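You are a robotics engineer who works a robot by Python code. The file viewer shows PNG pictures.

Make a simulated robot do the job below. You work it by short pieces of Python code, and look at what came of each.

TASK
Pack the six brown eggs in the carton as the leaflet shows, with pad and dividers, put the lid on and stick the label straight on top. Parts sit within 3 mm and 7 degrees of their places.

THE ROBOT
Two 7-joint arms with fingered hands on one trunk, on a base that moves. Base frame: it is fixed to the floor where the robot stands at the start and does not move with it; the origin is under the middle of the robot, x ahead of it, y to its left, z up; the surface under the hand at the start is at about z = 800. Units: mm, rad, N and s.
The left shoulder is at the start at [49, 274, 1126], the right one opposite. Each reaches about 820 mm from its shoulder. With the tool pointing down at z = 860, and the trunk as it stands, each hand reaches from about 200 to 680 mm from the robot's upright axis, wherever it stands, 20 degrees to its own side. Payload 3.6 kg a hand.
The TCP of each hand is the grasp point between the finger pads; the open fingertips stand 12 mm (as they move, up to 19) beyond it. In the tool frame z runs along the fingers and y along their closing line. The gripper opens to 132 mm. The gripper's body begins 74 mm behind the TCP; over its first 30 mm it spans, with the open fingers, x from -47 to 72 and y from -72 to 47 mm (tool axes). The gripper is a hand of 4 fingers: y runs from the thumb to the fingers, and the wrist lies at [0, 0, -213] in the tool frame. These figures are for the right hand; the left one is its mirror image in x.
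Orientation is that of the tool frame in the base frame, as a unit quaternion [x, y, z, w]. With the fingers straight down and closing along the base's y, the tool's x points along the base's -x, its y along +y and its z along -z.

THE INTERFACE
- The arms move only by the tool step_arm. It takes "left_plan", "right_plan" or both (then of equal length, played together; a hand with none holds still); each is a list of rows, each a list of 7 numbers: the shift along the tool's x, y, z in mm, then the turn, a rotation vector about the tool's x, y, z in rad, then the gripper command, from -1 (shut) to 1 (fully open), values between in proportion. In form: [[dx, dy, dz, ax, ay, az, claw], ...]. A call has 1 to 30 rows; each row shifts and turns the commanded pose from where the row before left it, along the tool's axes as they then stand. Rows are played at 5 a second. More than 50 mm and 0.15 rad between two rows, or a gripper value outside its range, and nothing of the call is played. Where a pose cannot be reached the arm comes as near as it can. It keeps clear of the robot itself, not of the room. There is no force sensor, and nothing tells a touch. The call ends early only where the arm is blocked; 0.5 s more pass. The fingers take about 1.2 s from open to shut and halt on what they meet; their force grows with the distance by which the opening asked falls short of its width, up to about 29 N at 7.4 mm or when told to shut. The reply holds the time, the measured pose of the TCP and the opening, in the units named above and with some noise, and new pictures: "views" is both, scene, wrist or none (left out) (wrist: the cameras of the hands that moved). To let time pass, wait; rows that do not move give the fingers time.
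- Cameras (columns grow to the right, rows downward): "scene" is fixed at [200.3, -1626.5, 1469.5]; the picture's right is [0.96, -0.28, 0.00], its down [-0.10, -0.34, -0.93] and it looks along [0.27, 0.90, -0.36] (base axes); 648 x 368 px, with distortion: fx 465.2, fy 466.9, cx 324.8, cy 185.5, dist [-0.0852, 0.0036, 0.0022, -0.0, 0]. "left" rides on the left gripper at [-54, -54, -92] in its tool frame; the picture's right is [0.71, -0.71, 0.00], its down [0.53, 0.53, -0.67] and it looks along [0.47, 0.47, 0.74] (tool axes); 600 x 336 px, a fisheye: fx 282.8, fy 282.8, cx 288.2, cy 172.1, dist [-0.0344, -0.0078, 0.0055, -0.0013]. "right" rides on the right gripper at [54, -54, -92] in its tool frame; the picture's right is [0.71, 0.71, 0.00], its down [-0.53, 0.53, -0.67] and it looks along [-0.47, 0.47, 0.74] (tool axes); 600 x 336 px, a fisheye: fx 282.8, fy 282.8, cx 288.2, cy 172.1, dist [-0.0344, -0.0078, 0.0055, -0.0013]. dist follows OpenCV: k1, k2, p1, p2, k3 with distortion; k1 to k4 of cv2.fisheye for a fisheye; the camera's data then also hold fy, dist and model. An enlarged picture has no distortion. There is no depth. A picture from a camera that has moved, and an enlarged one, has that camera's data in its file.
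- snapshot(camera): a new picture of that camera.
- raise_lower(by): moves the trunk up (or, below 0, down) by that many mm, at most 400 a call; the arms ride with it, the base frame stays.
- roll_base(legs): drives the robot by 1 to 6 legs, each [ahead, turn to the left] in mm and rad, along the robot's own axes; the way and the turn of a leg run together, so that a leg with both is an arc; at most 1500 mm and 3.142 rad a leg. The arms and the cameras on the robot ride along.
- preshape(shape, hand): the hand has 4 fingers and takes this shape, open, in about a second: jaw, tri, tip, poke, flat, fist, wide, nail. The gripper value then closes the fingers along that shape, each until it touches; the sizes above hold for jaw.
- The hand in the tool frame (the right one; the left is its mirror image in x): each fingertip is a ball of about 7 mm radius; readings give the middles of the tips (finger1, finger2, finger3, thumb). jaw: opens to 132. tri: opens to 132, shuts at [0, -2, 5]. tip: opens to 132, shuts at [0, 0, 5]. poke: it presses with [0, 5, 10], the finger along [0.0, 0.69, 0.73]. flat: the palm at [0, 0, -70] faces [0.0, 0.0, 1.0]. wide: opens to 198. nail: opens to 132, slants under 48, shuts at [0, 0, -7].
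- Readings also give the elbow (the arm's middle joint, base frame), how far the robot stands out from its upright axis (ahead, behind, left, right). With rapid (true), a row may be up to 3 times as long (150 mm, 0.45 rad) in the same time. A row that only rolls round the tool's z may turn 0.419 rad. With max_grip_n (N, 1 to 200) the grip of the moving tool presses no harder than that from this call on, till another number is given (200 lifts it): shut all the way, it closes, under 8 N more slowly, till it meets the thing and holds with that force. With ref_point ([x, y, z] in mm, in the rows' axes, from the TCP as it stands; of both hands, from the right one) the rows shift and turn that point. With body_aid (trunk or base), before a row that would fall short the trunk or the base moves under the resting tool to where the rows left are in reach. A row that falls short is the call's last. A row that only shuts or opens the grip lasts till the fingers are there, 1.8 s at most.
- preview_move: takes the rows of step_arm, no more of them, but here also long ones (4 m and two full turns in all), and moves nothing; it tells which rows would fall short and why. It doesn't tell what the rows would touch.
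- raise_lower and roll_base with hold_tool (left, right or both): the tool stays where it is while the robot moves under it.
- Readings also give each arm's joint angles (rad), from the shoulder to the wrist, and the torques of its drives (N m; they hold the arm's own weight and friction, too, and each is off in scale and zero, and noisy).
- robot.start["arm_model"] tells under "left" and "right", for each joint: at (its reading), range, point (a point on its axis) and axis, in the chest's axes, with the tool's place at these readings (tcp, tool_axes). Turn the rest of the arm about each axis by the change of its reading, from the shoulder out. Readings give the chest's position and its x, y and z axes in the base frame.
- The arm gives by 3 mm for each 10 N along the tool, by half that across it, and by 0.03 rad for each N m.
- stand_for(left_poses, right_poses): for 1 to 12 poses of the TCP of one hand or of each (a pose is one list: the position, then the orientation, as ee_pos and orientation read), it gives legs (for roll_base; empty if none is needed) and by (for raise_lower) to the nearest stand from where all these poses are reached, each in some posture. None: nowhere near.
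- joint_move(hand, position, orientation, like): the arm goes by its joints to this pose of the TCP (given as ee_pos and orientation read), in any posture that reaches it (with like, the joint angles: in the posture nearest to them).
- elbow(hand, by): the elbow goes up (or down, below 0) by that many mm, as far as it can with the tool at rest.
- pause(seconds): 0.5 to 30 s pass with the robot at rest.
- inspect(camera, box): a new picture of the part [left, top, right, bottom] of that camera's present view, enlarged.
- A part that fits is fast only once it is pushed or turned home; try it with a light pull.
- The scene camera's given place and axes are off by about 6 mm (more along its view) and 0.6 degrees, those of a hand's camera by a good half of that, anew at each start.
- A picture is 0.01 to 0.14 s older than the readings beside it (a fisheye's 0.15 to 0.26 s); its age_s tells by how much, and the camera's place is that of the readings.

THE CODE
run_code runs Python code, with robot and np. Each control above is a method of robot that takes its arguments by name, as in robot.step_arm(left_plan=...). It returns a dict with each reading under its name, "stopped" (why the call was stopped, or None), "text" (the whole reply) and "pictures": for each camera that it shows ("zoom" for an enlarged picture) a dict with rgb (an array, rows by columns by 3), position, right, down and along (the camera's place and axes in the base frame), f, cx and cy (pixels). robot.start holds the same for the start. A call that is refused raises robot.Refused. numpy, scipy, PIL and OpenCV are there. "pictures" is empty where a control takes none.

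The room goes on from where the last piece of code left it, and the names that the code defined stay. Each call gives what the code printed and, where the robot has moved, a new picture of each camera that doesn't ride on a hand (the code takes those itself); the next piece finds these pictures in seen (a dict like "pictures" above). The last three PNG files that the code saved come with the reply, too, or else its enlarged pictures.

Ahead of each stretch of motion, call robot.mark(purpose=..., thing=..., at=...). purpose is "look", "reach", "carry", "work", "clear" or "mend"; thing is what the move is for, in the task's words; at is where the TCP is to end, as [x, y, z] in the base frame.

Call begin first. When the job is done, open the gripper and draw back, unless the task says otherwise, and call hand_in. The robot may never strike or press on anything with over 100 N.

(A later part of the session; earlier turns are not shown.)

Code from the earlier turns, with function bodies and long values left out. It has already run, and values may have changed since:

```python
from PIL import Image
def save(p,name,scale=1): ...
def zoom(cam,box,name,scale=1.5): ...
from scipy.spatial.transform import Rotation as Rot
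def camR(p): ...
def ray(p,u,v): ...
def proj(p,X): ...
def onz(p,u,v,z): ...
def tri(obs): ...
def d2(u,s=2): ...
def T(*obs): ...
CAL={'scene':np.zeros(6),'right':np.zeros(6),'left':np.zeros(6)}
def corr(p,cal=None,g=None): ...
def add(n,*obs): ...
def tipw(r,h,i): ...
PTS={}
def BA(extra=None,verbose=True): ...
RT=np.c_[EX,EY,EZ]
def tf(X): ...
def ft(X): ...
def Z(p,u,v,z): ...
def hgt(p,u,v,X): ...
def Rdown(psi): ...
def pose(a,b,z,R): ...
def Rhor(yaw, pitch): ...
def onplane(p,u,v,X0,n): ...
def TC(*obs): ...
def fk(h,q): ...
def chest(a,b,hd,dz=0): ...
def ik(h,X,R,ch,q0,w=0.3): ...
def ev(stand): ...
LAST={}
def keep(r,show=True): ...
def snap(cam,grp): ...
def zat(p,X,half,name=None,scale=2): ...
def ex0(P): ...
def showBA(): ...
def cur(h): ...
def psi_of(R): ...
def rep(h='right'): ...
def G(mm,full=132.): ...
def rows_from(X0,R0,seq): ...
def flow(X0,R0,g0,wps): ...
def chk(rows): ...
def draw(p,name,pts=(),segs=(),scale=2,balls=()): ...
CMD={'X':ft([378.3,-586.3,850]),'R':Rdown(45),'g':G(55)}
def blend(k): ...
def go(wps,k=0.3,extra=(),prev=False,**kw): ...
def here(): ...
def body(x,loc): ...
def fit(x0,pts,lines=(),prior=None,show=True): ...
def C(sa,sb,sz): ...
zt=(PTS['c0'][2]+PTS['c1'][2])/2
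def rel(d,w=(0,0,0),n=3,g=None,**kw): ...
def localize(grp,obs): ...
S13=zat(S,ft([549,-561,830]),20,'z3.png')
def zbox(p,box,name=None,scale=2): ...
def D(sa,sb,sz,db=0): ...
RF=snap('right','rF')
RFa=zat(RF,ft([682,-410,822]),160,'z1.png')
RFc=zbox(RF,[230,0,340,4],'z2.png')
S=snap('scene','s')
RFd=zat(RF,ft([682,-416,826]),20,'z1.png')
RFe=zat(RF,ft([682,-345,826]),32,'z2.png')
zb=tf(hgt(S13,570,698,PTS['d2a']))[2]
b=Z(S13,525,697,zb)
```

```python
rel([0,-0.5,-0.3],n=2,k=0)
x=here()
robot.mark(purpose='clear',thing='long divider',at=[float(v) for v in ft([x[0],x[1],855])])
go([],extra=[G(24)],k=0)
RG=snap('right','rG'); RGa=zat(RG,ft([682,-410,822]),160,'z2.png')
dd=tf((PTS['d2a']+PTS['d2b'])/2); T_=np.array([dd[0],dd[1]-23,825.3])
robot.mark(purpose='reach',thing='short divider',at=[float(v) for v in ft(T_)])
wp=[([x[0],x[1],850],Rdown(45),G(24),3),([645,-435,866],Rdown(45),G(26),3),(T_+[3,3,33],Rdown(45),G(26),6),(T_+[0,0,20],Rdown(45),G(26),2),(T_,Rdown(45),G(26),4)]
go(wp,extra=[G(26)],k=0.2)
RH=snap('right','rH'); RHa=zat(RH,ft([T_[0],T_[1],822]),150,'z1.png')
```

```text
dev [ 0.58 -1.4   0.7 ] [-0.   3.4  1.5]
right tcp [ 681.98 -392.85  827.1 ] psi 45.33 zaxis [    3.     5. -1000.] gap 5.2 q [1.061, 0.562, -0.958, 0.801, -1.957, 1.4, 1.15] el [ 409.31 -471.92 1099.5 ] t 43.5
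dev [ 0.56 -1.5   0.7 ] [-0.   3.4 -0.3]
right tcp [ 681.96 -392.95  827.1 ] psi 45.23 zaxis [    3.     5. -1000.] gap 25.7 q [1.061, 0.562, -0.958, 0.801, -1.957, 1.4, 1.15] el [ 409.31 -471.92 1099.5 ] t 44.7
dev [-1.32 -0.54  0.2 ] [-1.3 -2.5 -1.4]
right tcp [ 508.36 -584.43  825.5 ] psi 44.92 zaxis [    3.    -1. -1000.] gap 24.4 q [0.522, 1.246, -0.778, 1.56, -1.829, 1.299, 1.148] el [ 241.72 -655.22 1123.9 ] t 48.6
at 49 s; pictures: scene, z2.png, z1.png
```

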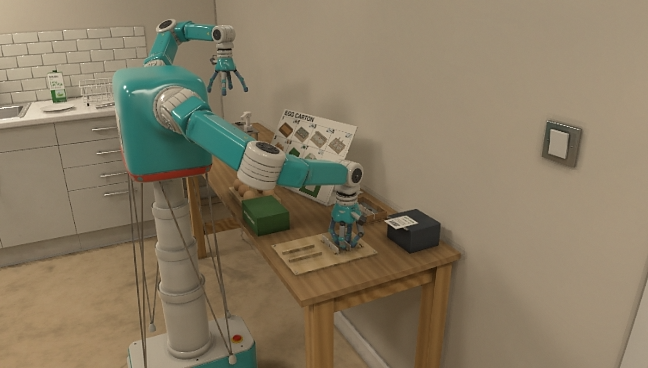

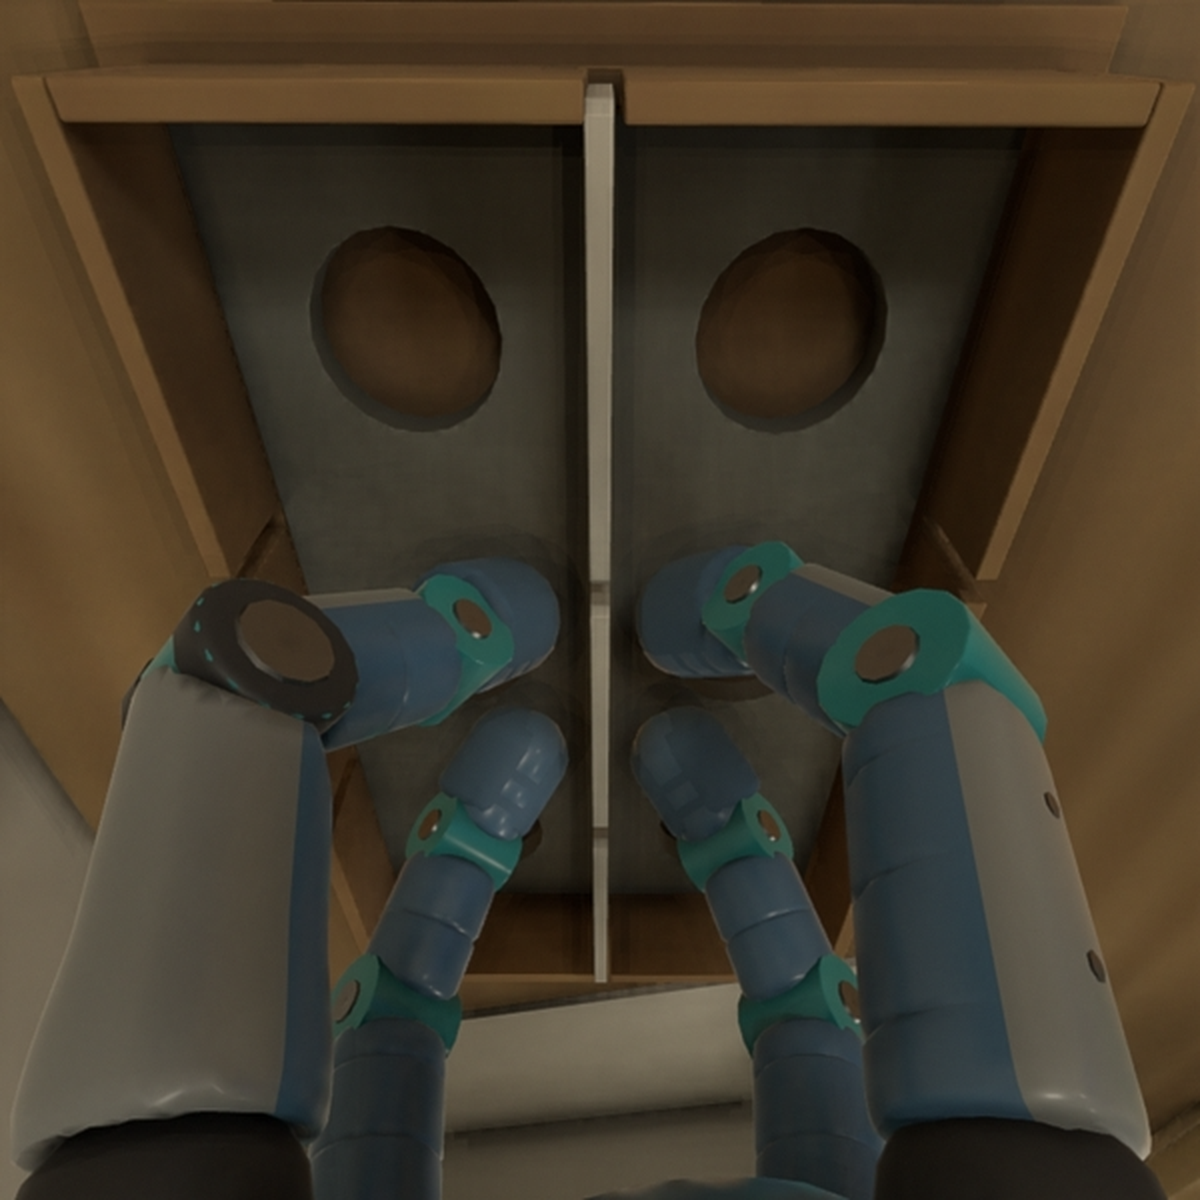

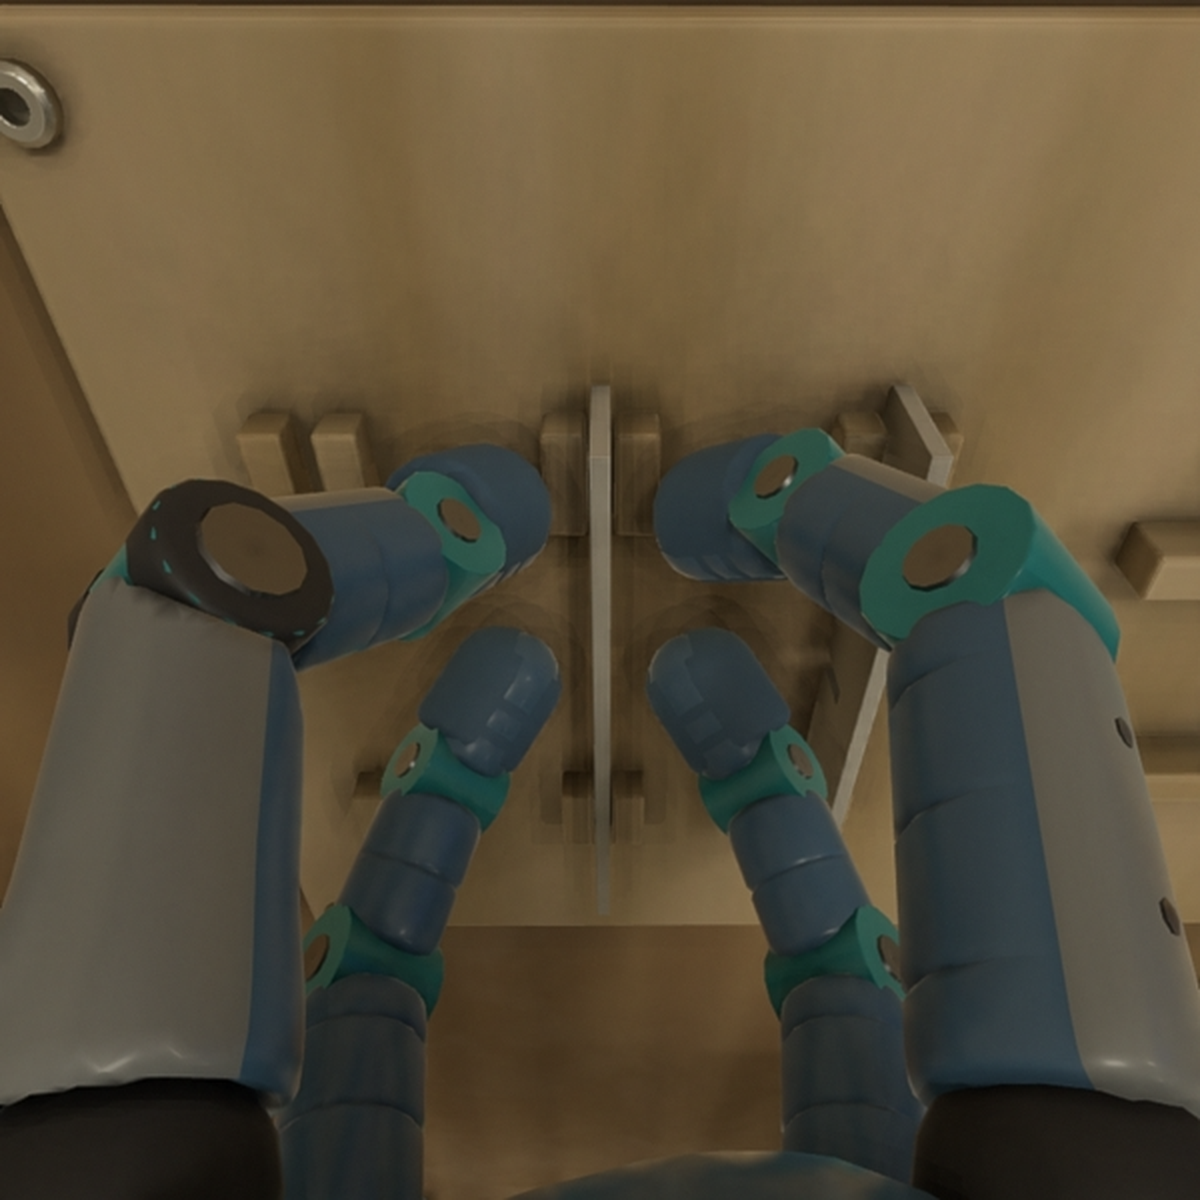

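```python
go([],extra=[-1],k=0,max_grip_n=8); print(LAST['right_fingertips'])
RI=snap('right','rI'); RIa=zat(RI,ft([T_[0],T_[1],822]),150,'z2.png')
T2=np.array([682.4-23,-367,851.5])
robot.mark(purpose='carry',thing='short divider',at=[float(v) for v in ft([T2[0],T2[1],828])])
x=here()
wp=[([x[0],x[1],845],Rdown(45),-1,4),([525,-560,872],Rdown(33),-1,3),(T2+[-6,-10,18],Rdown(-41),-1,11),(T2,Rdown(-45),-1,5)]
s=go(wp,prev=True)
```

```text
dev [-0.23  0.23  0.56] [-1.  -2.  -1.1]
right tcp [ 509.19 -583.76  825.9 ] psi 44.92 zaxis [    3.    -1. -1000.] gap 7.2 q [0.522, 1.246, -0.778, 1.562, -1.829, 1.299, 1.15] el [ 241.72 -655.22 1123.9 ] t 49.7
[[17.0, 0.1, 6.4], [0.1, 8.7, 7.9], [-9.3, -0.4, 6.1], [0.3, -14.2, 5.9]]
rows 23 max step 26.6 max turn 0.152
every row is in reach
right fingertips at the last pose, as now bent (base frame): [[700.0, -239.0, 845.0], [719.0, -241.0, 844.0], [721.0, -253.0, 845.0], [705.0, -259.0, 845.0]]
at 50 s; pictures: scene, z2.png
```

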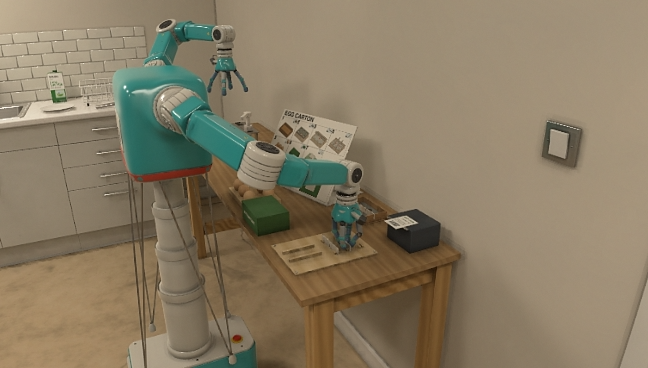

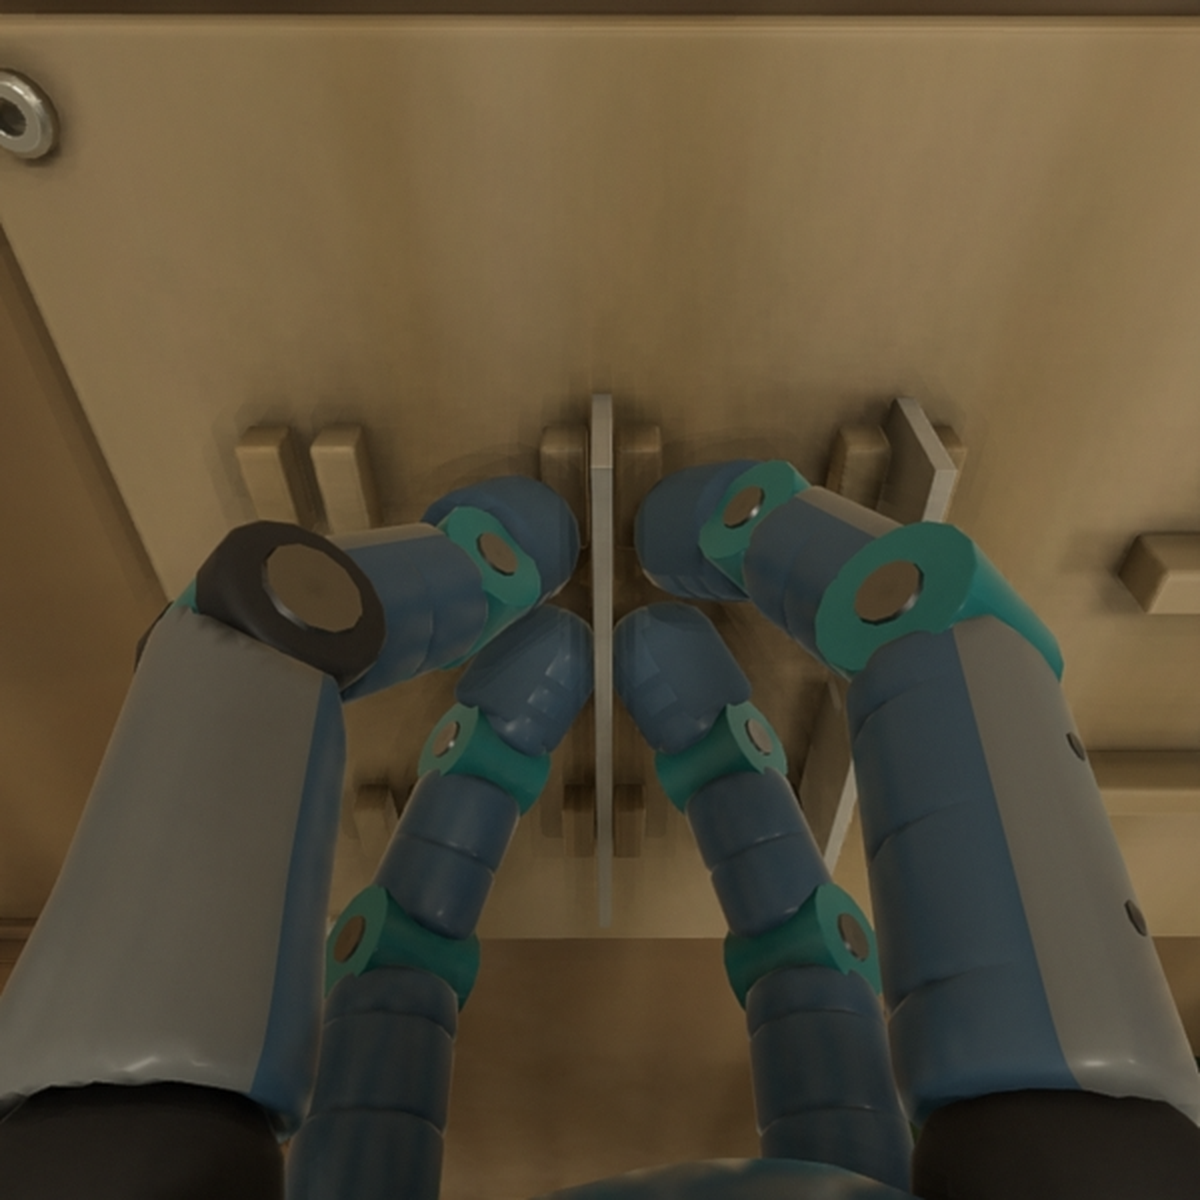

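```python
rel([0,0,5],n=3,extra=[-1,-1],k=0); print(LAST['right_fingertips'])
RJ=snap('right','rJ'); RJa=zat(RJ,ft([T_[0],T_[1],826]),110,'z2.png')
S=snap('scene','s'); S17=zat(S,ft([509,-570,830]),18,'z3.png')
```

```text
dev [ 0.08 -0.33  0.26] [-1.  -2.  -1.1]
right tcp [ 509.5  -584.32  830.6 ] psi 44.92 zaxis [    3.    -1. -1000.] gap 8.3 q [0.525, 1.253, -0.775, 1.567, -1.824, 1.306, 1.152] el [ 240.09 -653.51 1130.1 ] t 51.2
[[9.5, 0.4, 2.4], [-0.6, 6.9, 4.9], [-8.4, -0.1, 4.5], [0.8, -8.2, 3.0]]
at 51 s; pictures: scene, z2.png, z3.png
```

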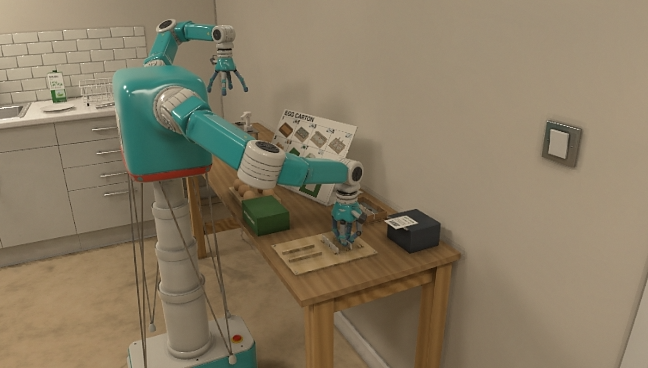

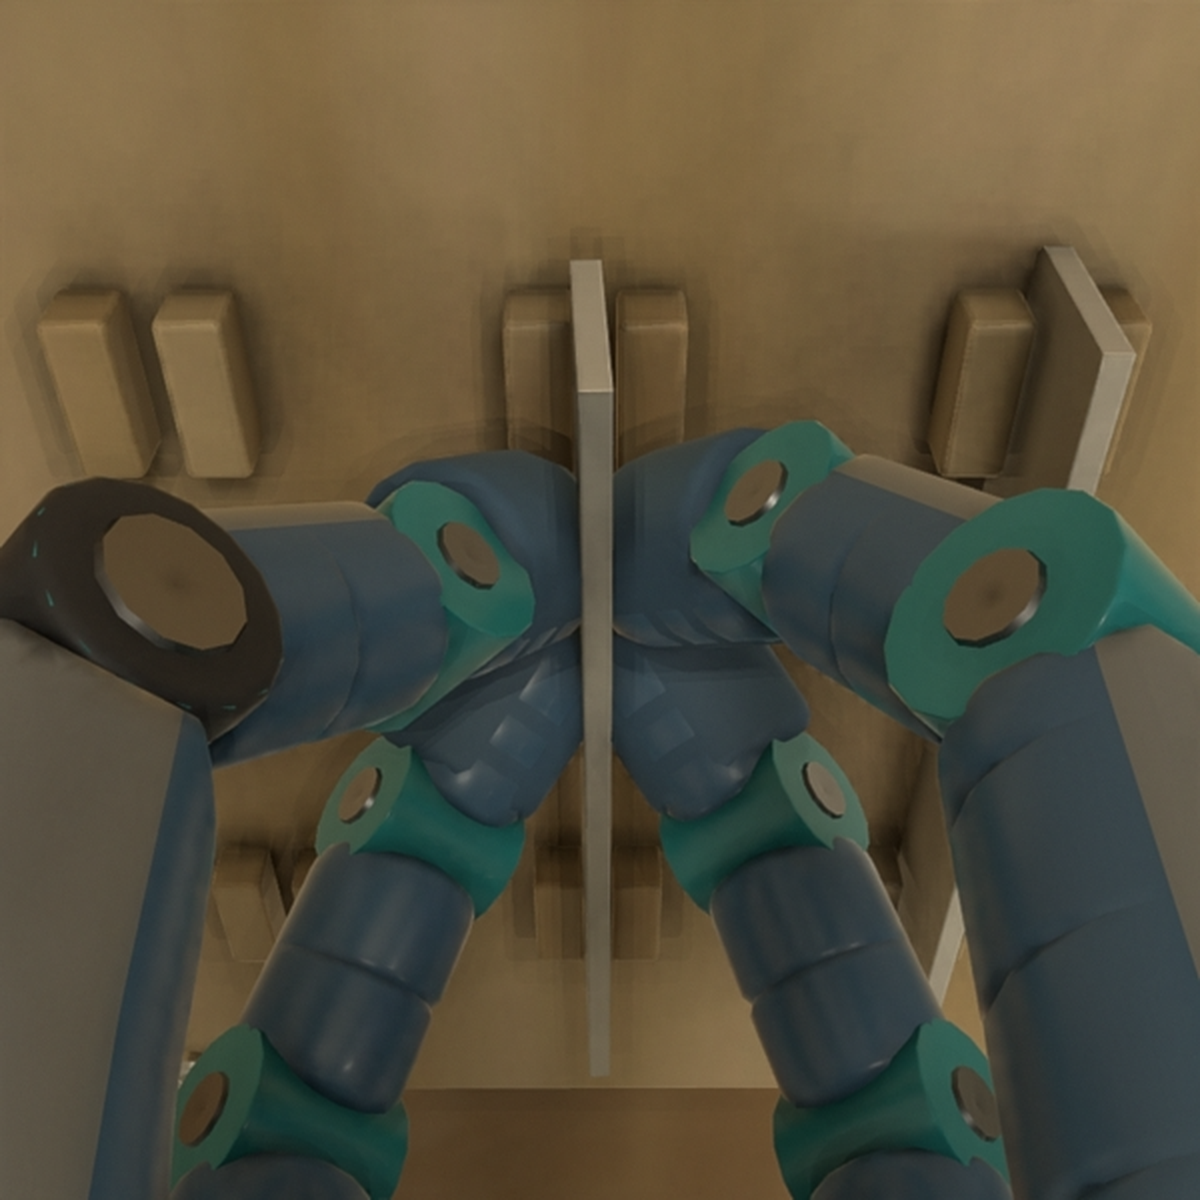

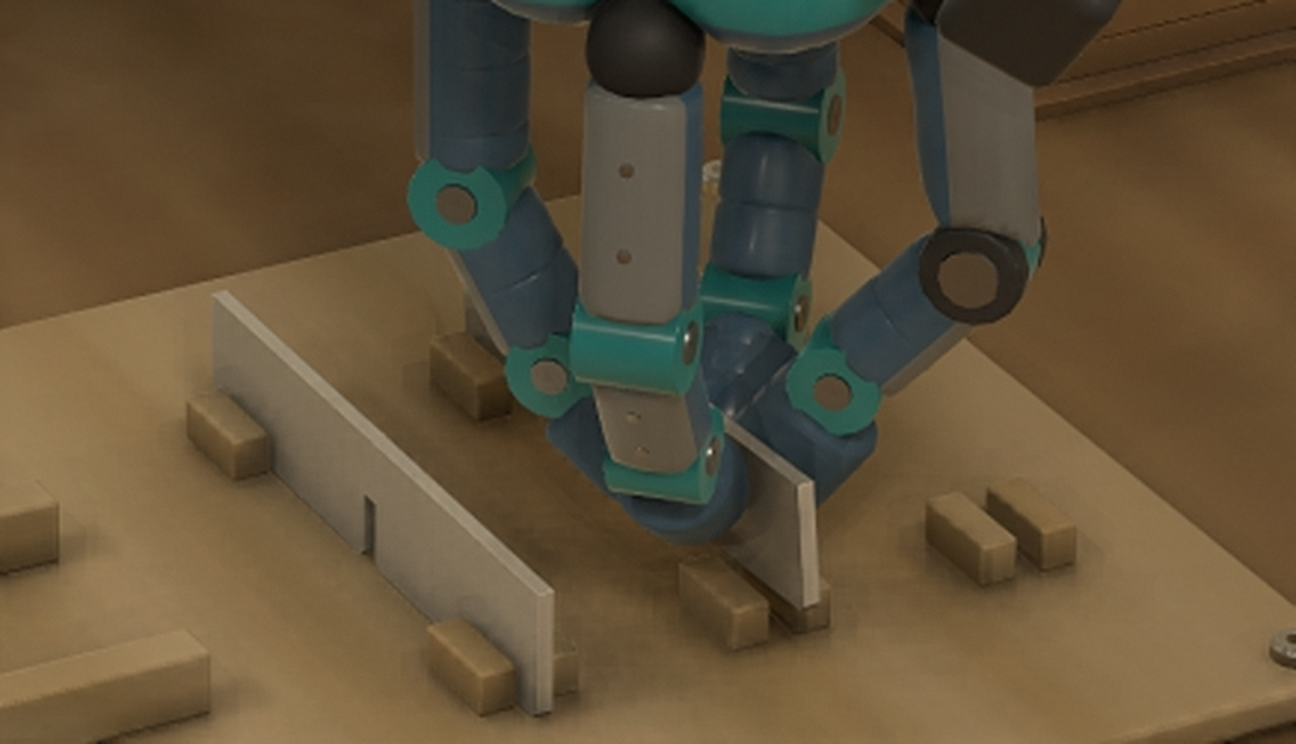

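```python
xs=fit([509.5,-561,832,0,0,0,2.6,100.3,19.8],
 [(RJa,580,391,D(1,-1,0)),(RJa,613,391,D(-1,-1,0)),(RJa,570,261,D(1,-1,1)),(RJa,600,261,D(-1,-1,1)),(RJa,591,1076,D(1,1,0)),(RJa,609,1076,D(-1,1,0)),(S17,800,484,D(-1,-1,0)),(S17,804,607,D(-1,-1,1)),(S17,819,603,D(1,-1,1))],
 prior=lambda x:[(x[6]-2.6)/.05,(x[7]-100.3)/.1,(x[8]-19.8)/.1])
print([tf(body(xs,D(0,b,s)(xs))) for b in (-1,1) for s in (0,1)])
def inhand(x):
    X,R=cur('right'); Ro=Rot.from_matrix(RT)*Rot.from_rotvec(np.array(x[3:6])/1000); return R.inv().apply(ft(x[:3])-X),R.inv()*Ro
def handfor(ih,abz,yaw):
    Ro=Rot.from_matrix(RT)*Rot.from_rotvec([0,0,np.radians(yaw)]); R=Ro*ih[1].inv(); return tf(ft(abz)-R.apply(ih[0])),R
IH=inhand(xs); T2,Rh=handfor(IH,[682.4,-367,828.1+19.8+4],-90); print(T2,psi_of(Rh),tf(Rh.apply([0,0,1])))
```

```text
fit [ 509.96 -560.47  830.07  -44.88  -52.74    1.15    2.58  100.29   19.72] 
 res [-0.9  0.6  0.4  0.1 -0.9 -1.3 -0.3 -1.7 -0.6  0.5  0.6 -0.1 -3.8 -1.2 -2.2  0.5 -1.7 -0.  -0.5 -0.1 -0.8] 
 sd [0.13 0.25 0.27 3.13 9.89 2.56 0.06 0.1  0.13]
[array([ 509.96, -610.56,  832.32]), array([ 510.99, -611.45,  812.64]), array([ 509.96, -510.37,  827.82]), array([ 511.  , -511.25,  808.14])]
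[ 658.54 -366.52  851.39] -45.1549385121941 [ 0.04  0.05 -1.  ]
at 51 s; pictures: none, as the robot has not moved
```

```python
def slerp(Ra_,Rb_,f): return Ra_*Rot.from_rotvec((Ra_.inv()*Rb_).as_rotvec()*f)
x=here(); R_=CMD['R']
wp=[([x[0],x[1],848],R_,-1,3),([522,-565,872],slerp(R_,Rh,0.13),-1,3),(T2+[-6,-10,18],slerp(R_,Rh,0.95),-1,12),(T2,Rh,-1,5)]
s=go(wp,prev=True)
go(wp,extra=[-1],k=0); print(LAST['right_fingertips'])
RK=snap('right','rK'); RKa=zat(RK,ft([670,-367,835]),150,'z1.png')
S=snap('scene','s'); S18=zat(S,ft([682,-385,835]),20,'z3.png')
```

```text
rows 23 max step 25.3 max turn 0.137
every row is in reach
right fingertips at the last pose, as now bent (base frame): [[705.0, -242.0, 848.0], [717.0, -241.0, 847.0], [719.0, -251.0, 847.0], [708.0, -253.0, 848.0]]
dev [ 1.69 -0.38 -0.39] [-0.8 -0.2 -2. ]
right tcp [ 660.23 -366.9   851.  ] psi -45.27 zaxis [  44.   49. -998.] gap 8.2 q [0.946, 0.621, -0.794, 1.122, -2.066, 1.501, 2.88] el [ 388.76 -499.38 1080.8 ] t 56.5
[[8.9, -0.1, 3.7], [-0.6, 6.9, 4.9], [-8.4, -0.1, 4.5], [-0.2, -7.8, 3.8]]
at 57 s; pictures: scene, z1.png, z3.png
```

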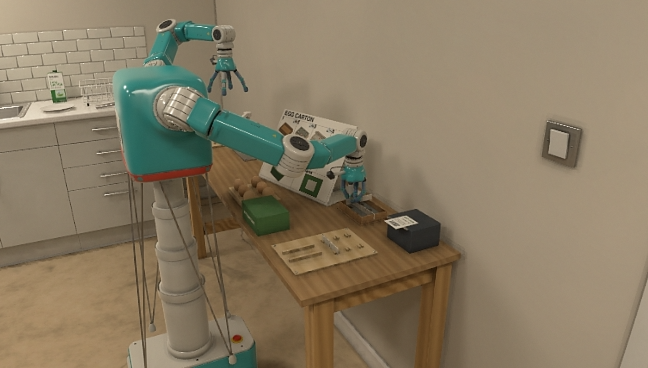

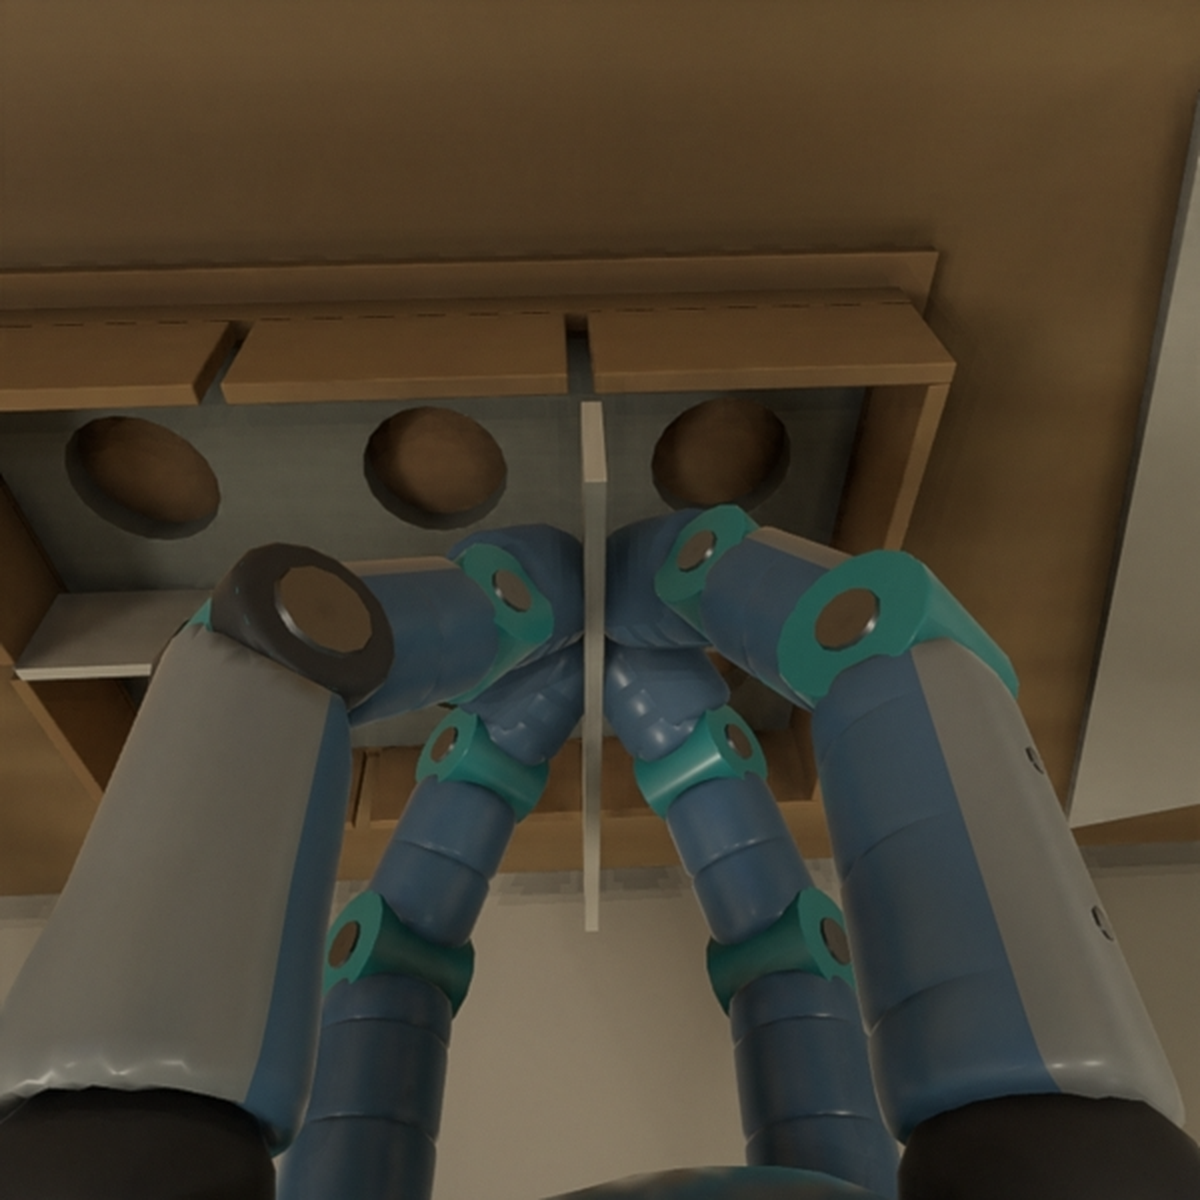

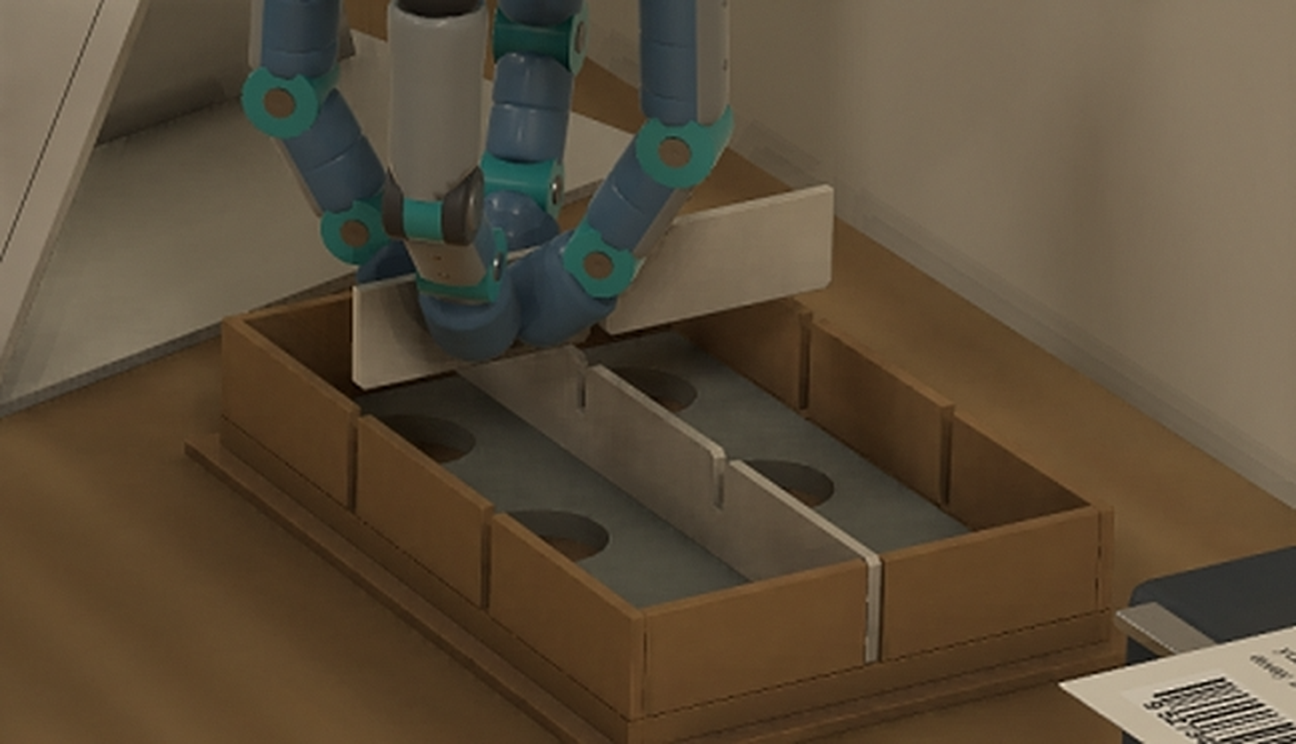

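```python
RKb=zat(RK,ft([633,-367,833]),34,'z1.png'); RKc=zat(RK,ft([731,-367,835]),34,'z2.png'); RKd=zat(RK,ft([682,-460,824]),18,'z3.png')
```

```text
at 57 s; pictures: z1.png, z2.png, z3.png
```

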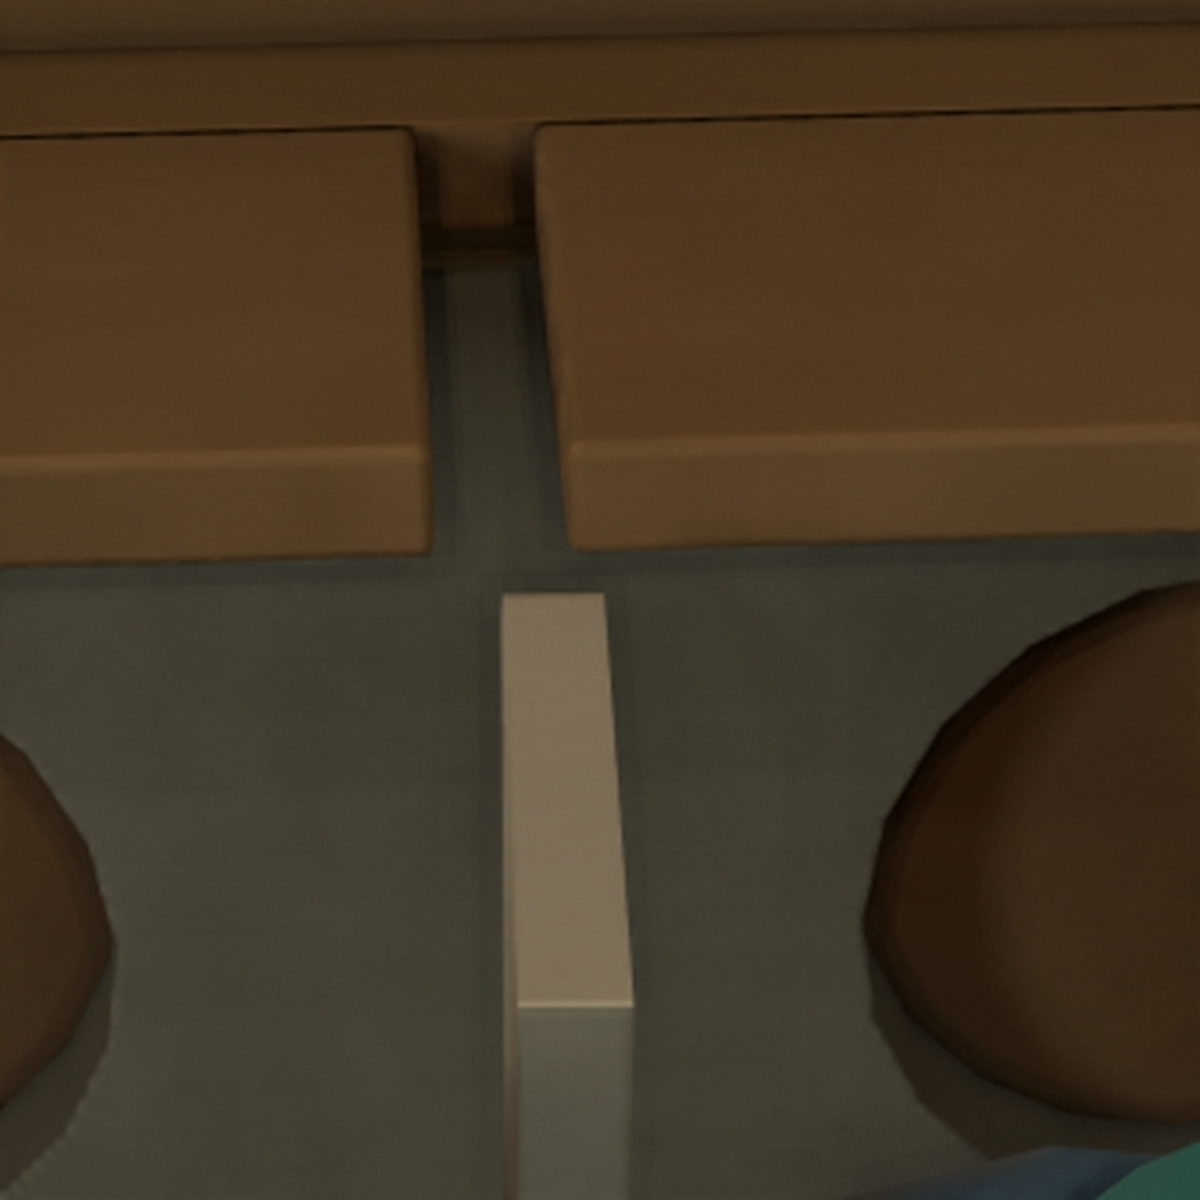

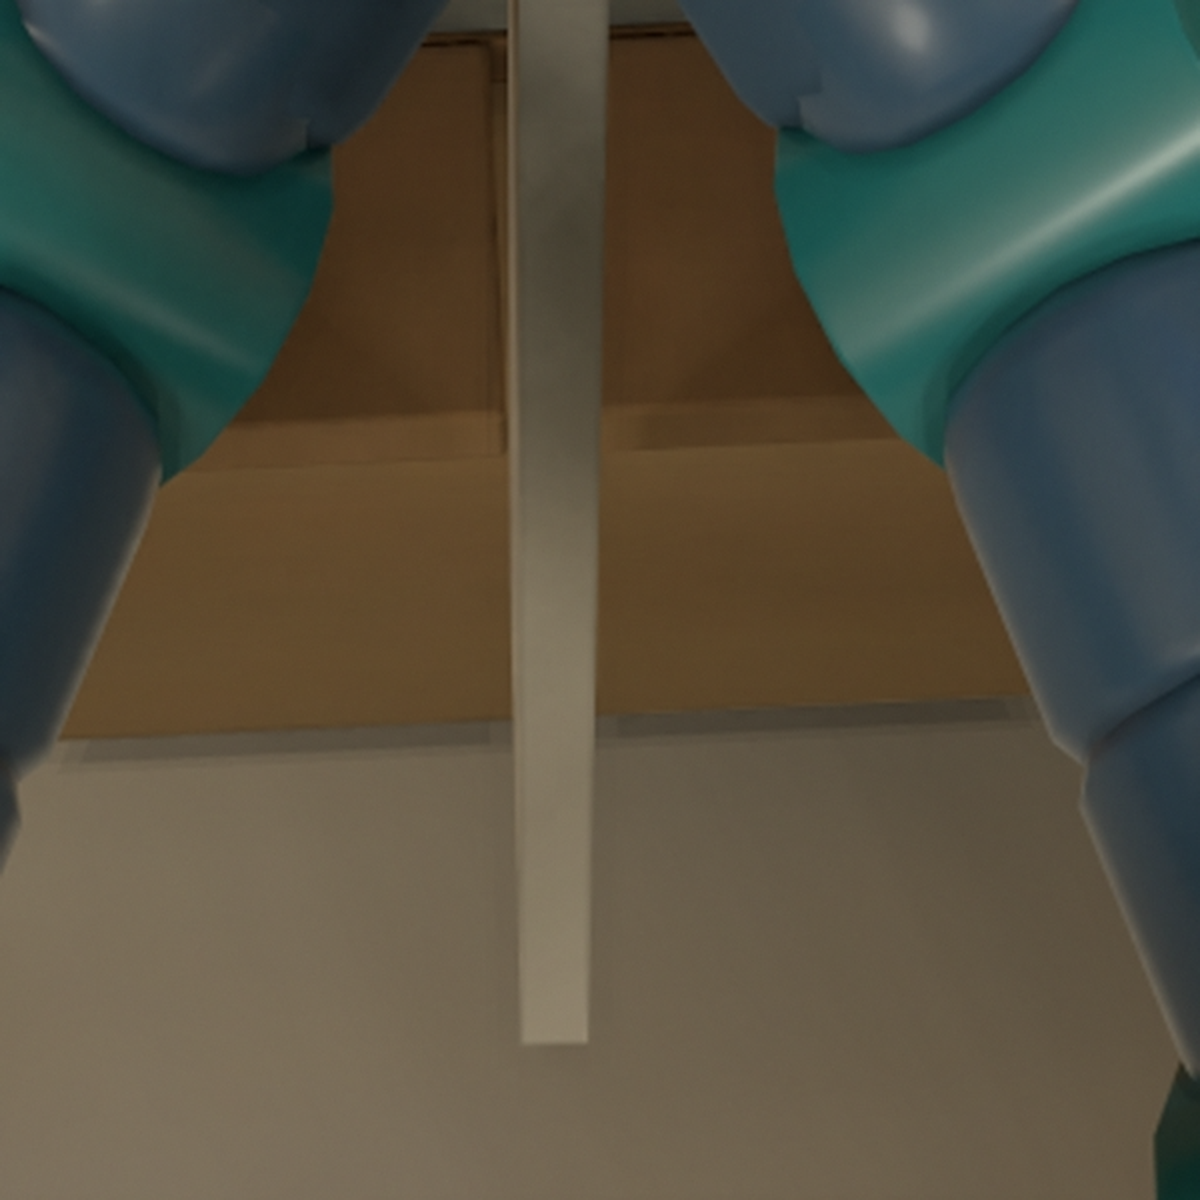

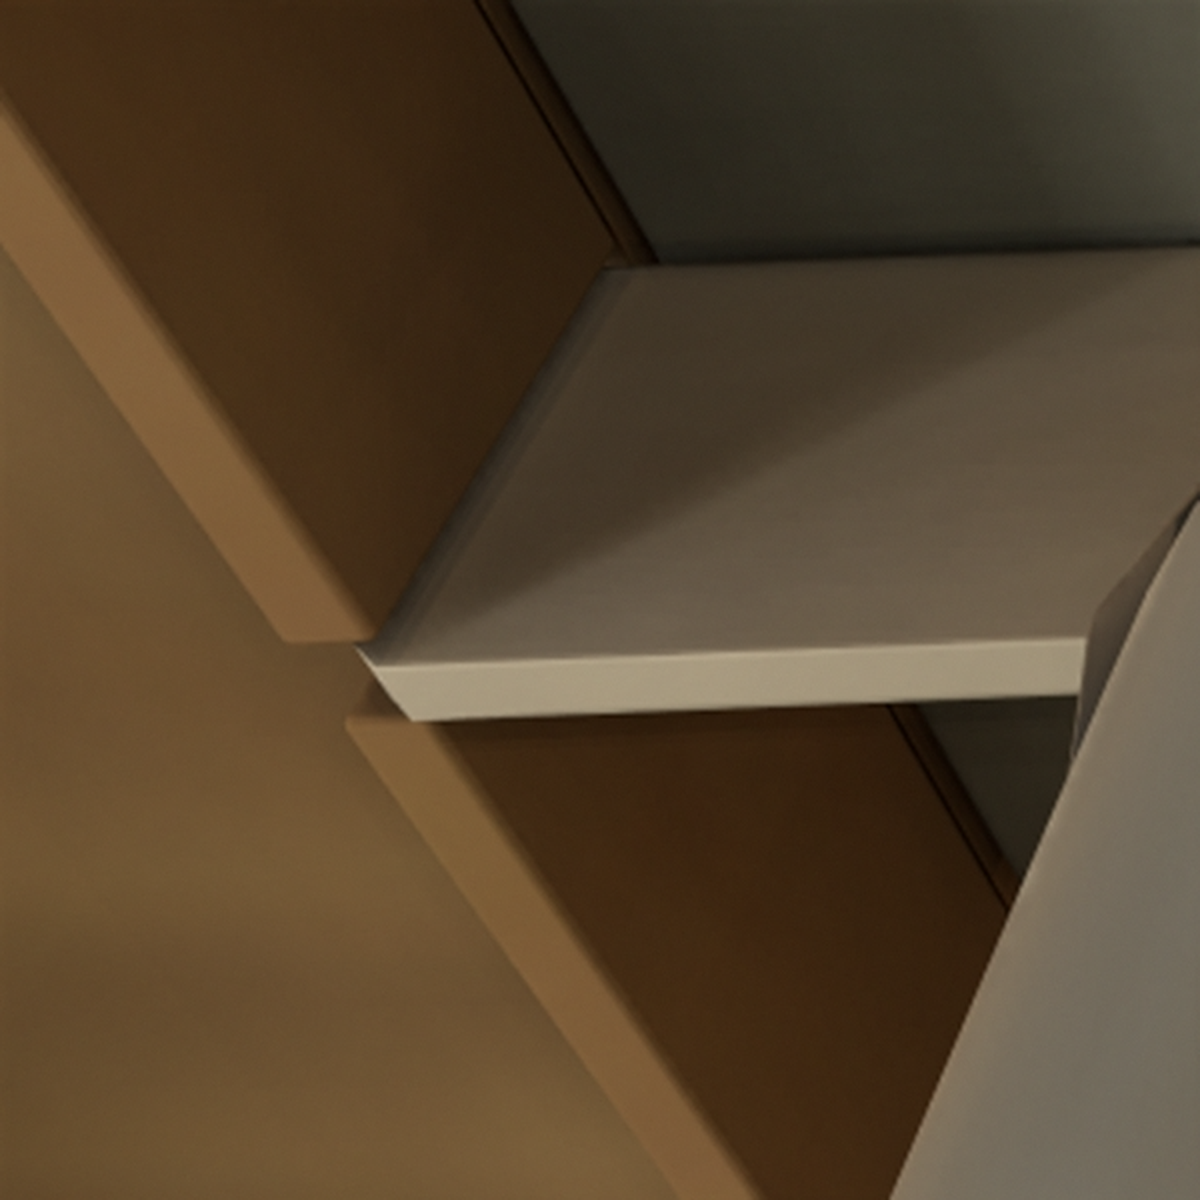

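```python
W2,L2_=50.15,74.35
def cfit(pts,lines=(),x0=(682.3,-391.5,828.1,0,0,0)):
    return fit(list(x0),pts,lines,prior=lambda x:[x[3]/2,x[4]/2])
def relocal(grp,xc,pts):
    localize(grp,[(p,u,v,body(xc,l)) for p,u,v,l in pts])
# carton from the scene view
xcS=fit([682.3,-391.5,828.1,0,0,0],[(S18,637,617,[-W2,-L2_,0]),(S18,1114,510,[W2,-L2_,0]),(S18,222,319,[-W2,L2_,0]),(S18,633,718,[-W2,-L2_,-19.8])],prior=lambda x:[x[3]/.01,x[4]/.01,(x[2]-828.1)/.01])
cp=[(RKb,429,451,[-W2,22.55,0]),(RKb,565,447,[-W2,25.95,0]),(RKb,432,553,[-W2+3,22.55,0]),(RKb,569,550,[-W2+3,25.95,0]),(RKb,412,127,[-W2,22.55,-19.8]),(RKb,534,124,[-W2,25.95,-19.8]),
    (RKc,501,411,[W2-3,22.55,0]),(RKc,503,455,[W2,22.55,0]),(RKd,286,643,[-1.7,-L2_,0]),(RKd,346,720,[1.7,-L2_,0]),(RKa,956,364,[-W2,L2_,0]),(RKa,193,385,[-W2,-25.95,0]),(RKa,222,384,[-W2,-22.55,0])]
xcH=cfit(cp)
def DS(sa,sb,sz): return [sa*50.15,sb*1.3,-sz*19.8]
def sfit(pts,lines=(),x0=(683,-366,852,0,0,0),prior=None): return fit(list(x0),pts,lines,prior)
dp=[(RKb,519,1004,DS(-1,-1,0)),(RKb,633,1004,DS(-1,1,0)),(RKb,502,594,DS(-1,-1,1)),(RKb,604,594,DS(-1,1,1)),(RKc,522,1043,DS(1,-1,0)),(RKc,588,1043,DS(1,1,0))]
sp=[(S18,359,291,DS(-1,-1,0)),(S18,360,391,DS(-1,-1,1)),(S18,833,186,DS(1,-1,0)),(S18,832,282,DS(1,-1,1))]
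print('hand only'); xsH=sfit(dp)
xcm=xcS.copy(); relocal('rK',xcm,cp); xs=sfit(dp+sp)
def incarton(xc,X): return Rot.from_rotvec(np.array(xc[3:6])/1000).inv().apply(tf(X)-xc[:3])
xc2=cfit(cp)
print([incarton(xc2,body(xs,DS(a,0,z))) for a in (-1,1) for z in (0,1)])
print('long end',incarton(xc2,Z(RKd,372,666,zt+.1)))
```

```text
fit [ 682.22 -391.56  828.1     0.      0.     10.79] 
 res [-0.6 -0.   0.7 -1.6  0.   0.1 -0.1  0.9  0.   0.  -0. ] 
 sd [0.34 0.5  0.01 0.01 0.01 3.45]
fit [ 680.69 -393.46  828.47   -0.97   -2.82    2.23] 
 res [ 0.7 -0.8 -0.2 -0.7  1.   3.6 -1.6  3.2  0.2  0.1 -1.1  0.1  1.2  0.   0.9 -0.4  0.4  0.  -3.3 -1.3 -0.1 -0.3  0.1 -0.2 -1.1 -0.1 -0.5 -1.4] 
 sd [0.06 0.03 0.1  1.18 1.49 0.68]
hand only
fit [ 682.77 -369.14  852.05   18.66  -32.08  -14.36] 
 res [-0.9  0.2  0.8 -0.3 -0.1  0.2  0.1 -0.  -0.9  0.4  0.9 -0.5] 
 sd [0.11 0.05 0.15 2.95 1.54 0.96]
loc [ 1.41  1.22 -0.15  0.36  2.3   8.3 ] [ 0.6 -0.6 -0.2 -0.5  0.9  3.8 -1.7  3.4  0.2  0.  -1.1  0.   1.4 -0.2  1.1 -0.6  0.6  0.2 -3.1 -1.2  0.  -0.3  0.  -0.1 -1.2  0. ]
fit [ 683.67 -367.26  852.25   19.65  -24.42   -5.64] 
 res [-1.   1.   1.2  0.6 -0.2 -2.8  0.4 -3.  -0.6  1.   1.3  0.2  3.2  3.7  2.5  2.8  1.2  3.3  0.4  3.5] 
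 sd [0.29 0.05 0.31 3.43 3.22 0.99]
fit [ 682.25 -391.57  828.05   -0.57   -1.18   10.39] 
 res [ 0.7 -1.  -0.2 -0.9  1.   3.4 -1.6  3.   0.1  0.2 -1.2  0.2  1.1  0.   0.8 -0.4  0.4  0.1 -3.3 -1.3 -0.2 -0.4  0.2 -0.2 -1.  -0.1 -0.3 -0.6] 
 sd [0.06 0.03 0.1  1.14 1.38 0.66]
[array([-48.43,  25.09,  23.05]), array([-47.97,  25.49,   3.26]), array([51.83, 23.46, 25.37]), array([52.29, 23.85,  5.58])]
long end [ -0.62 -72.18   0.08]
at 57 s; pictures: none, as the robot has not moved
```

```python
def DH(sa,sb,sz): return lambda x:[sa*x[7]/2,sb*1.3,-sz*x[6]]
dp=[(RKb,519,1004,DH(-1,-1,0)),(RKb,633,1004,DH(-1,1,0)),(RKb,502,594,DH(-1,-1,1)),(RKb,604,594,DH(-1,1,1)),(RKc,522,1043,DH(1,-1,0)),(RKc,588,1043,DH(1,1,0))]
sp=[(S18,359,291,DH(-1,-1,0)),(S18,360,391,DH(-1,-1,1)),(S18,833,186,DH(1,-1,0)),(S18,832,282,DH(1,-1,1))]
xs=fit([683,-366,852,0,0,0,19.8,100.3],dp+sp,prior=lambda x:[(x[7]-100.3)/.3])
print([incarton(xc2,body(xs,DH(a,0,z)(xs))) for a in (-1,1) for z in (0,1)])
def objpose(x): return ft(x[:3]),Rot.from_matrix(RT)*Rot.from_rotvec(np.array(x[3:6])/1000)
def handto(xo,xc,loc,rv=(0,0,0),piv=(0,0,0)):
    """hand command that brings the object's point piv to loc (carton axes), turned rv mrad against the carton"""
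    Po,Ro=objpose(xo); Pc,Rc_=objpose(xc); Rn=Rc_*Rot.from_rotvec(np.array(rv)/1000); Pn=Pc+Rc_.apply(loc)-Rn.apply(piv)
    dR=Rn*Ro.inv(); return tf(Pn+dR.apply(CMD['X']-Po)),dR*CMD['R']
h=xs[6]
for loc,rv in (([-4.5,25.35,4],[0,70,0]),([-4.5,25.35,-1.8],[0,70,0])):
    X_,R_=handto(xs,xc2,loc,rv,[0,0,-h]); print(X_-here(),tf((R_*CMD['R'].inv()).as_rotvec())*1000)
```

```text
fit [ 682.99 -367.31  852.93   18.2   -16.87   -5.63   18.87  100.37] 
 res [-1.3  0.2  1.7 -0.3 -0.8  0.1  0.8 -0.2 -1.   0.7  1.  -0.2  1.6  1.4  0.6 -1.6 -0.2  2.9 -1.2  0.9  0.2] 
 sd [0.23 0.06 0.24 4.61 3.31 1.16 0.21 0.26]
[array([-49.15,  25.05,  24.11]), array([-48.85,  25.4 ,   5.24]), array([51.19, 23.43, 25.68]), array([51.49, 23.78,  6.81])]
[-4.26  0.65  0.01] [-19.02  85.6   16.61]
[-4.25  0.65 -5.79] [-19.02  85.6   16.61]
at 57 s; pictures: none, as the robot has not moved
```

```python
robot.mark(purpose='mend',thing='long divider',at=[float(v) for v in ft(here()+[-5,0,-6])])
X1,R1_=handto(xs,xc2,[-5,25.3,4.5],[0,35,0],[0,0,-h]); X2,R2_=handto(xs,xc2,[-5,25.3,-2],[0,70,0],[0,0,-h])
go([(X1,R1_,-1,3),(X2,R2_,-1,4)],extra=[-1],k=0)
def look3(g):
    P=snap('right',g); a=zat(P,ft([629,-367,830]),34,'z1.png'); b=zat(P,ft([731,-367,828]),34); c=zat(P,ft([682,-460,824]),18)
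    Image.fromarray(np.hstack([b['rgb'],c['rgb']])).save('z2.png')
    S=snap('scene','s'); s=zat(S,ft([682,-385,835]),20,'z3.png'); return P,a,b,c,s
RL,RLb,RLc,RLd,S19=look3('rL')
```

```text
dev [ 1.42 -0.7   1.3 ] [-1.2  7.2 -1.6]
right tcp [ 655.21 -366.63  846.7 ] psi -44.37 zaxis [ -50.   30. -998.] gap 8.2 q [0.99, 0.574, -0.817, 1.0, -2.035, 1.555, 2.817] el [ 397.46 -478.17 1086.4 ] t 58.6
at 59 s; pictures: scene, z1.png, z2.png, z3.png
```

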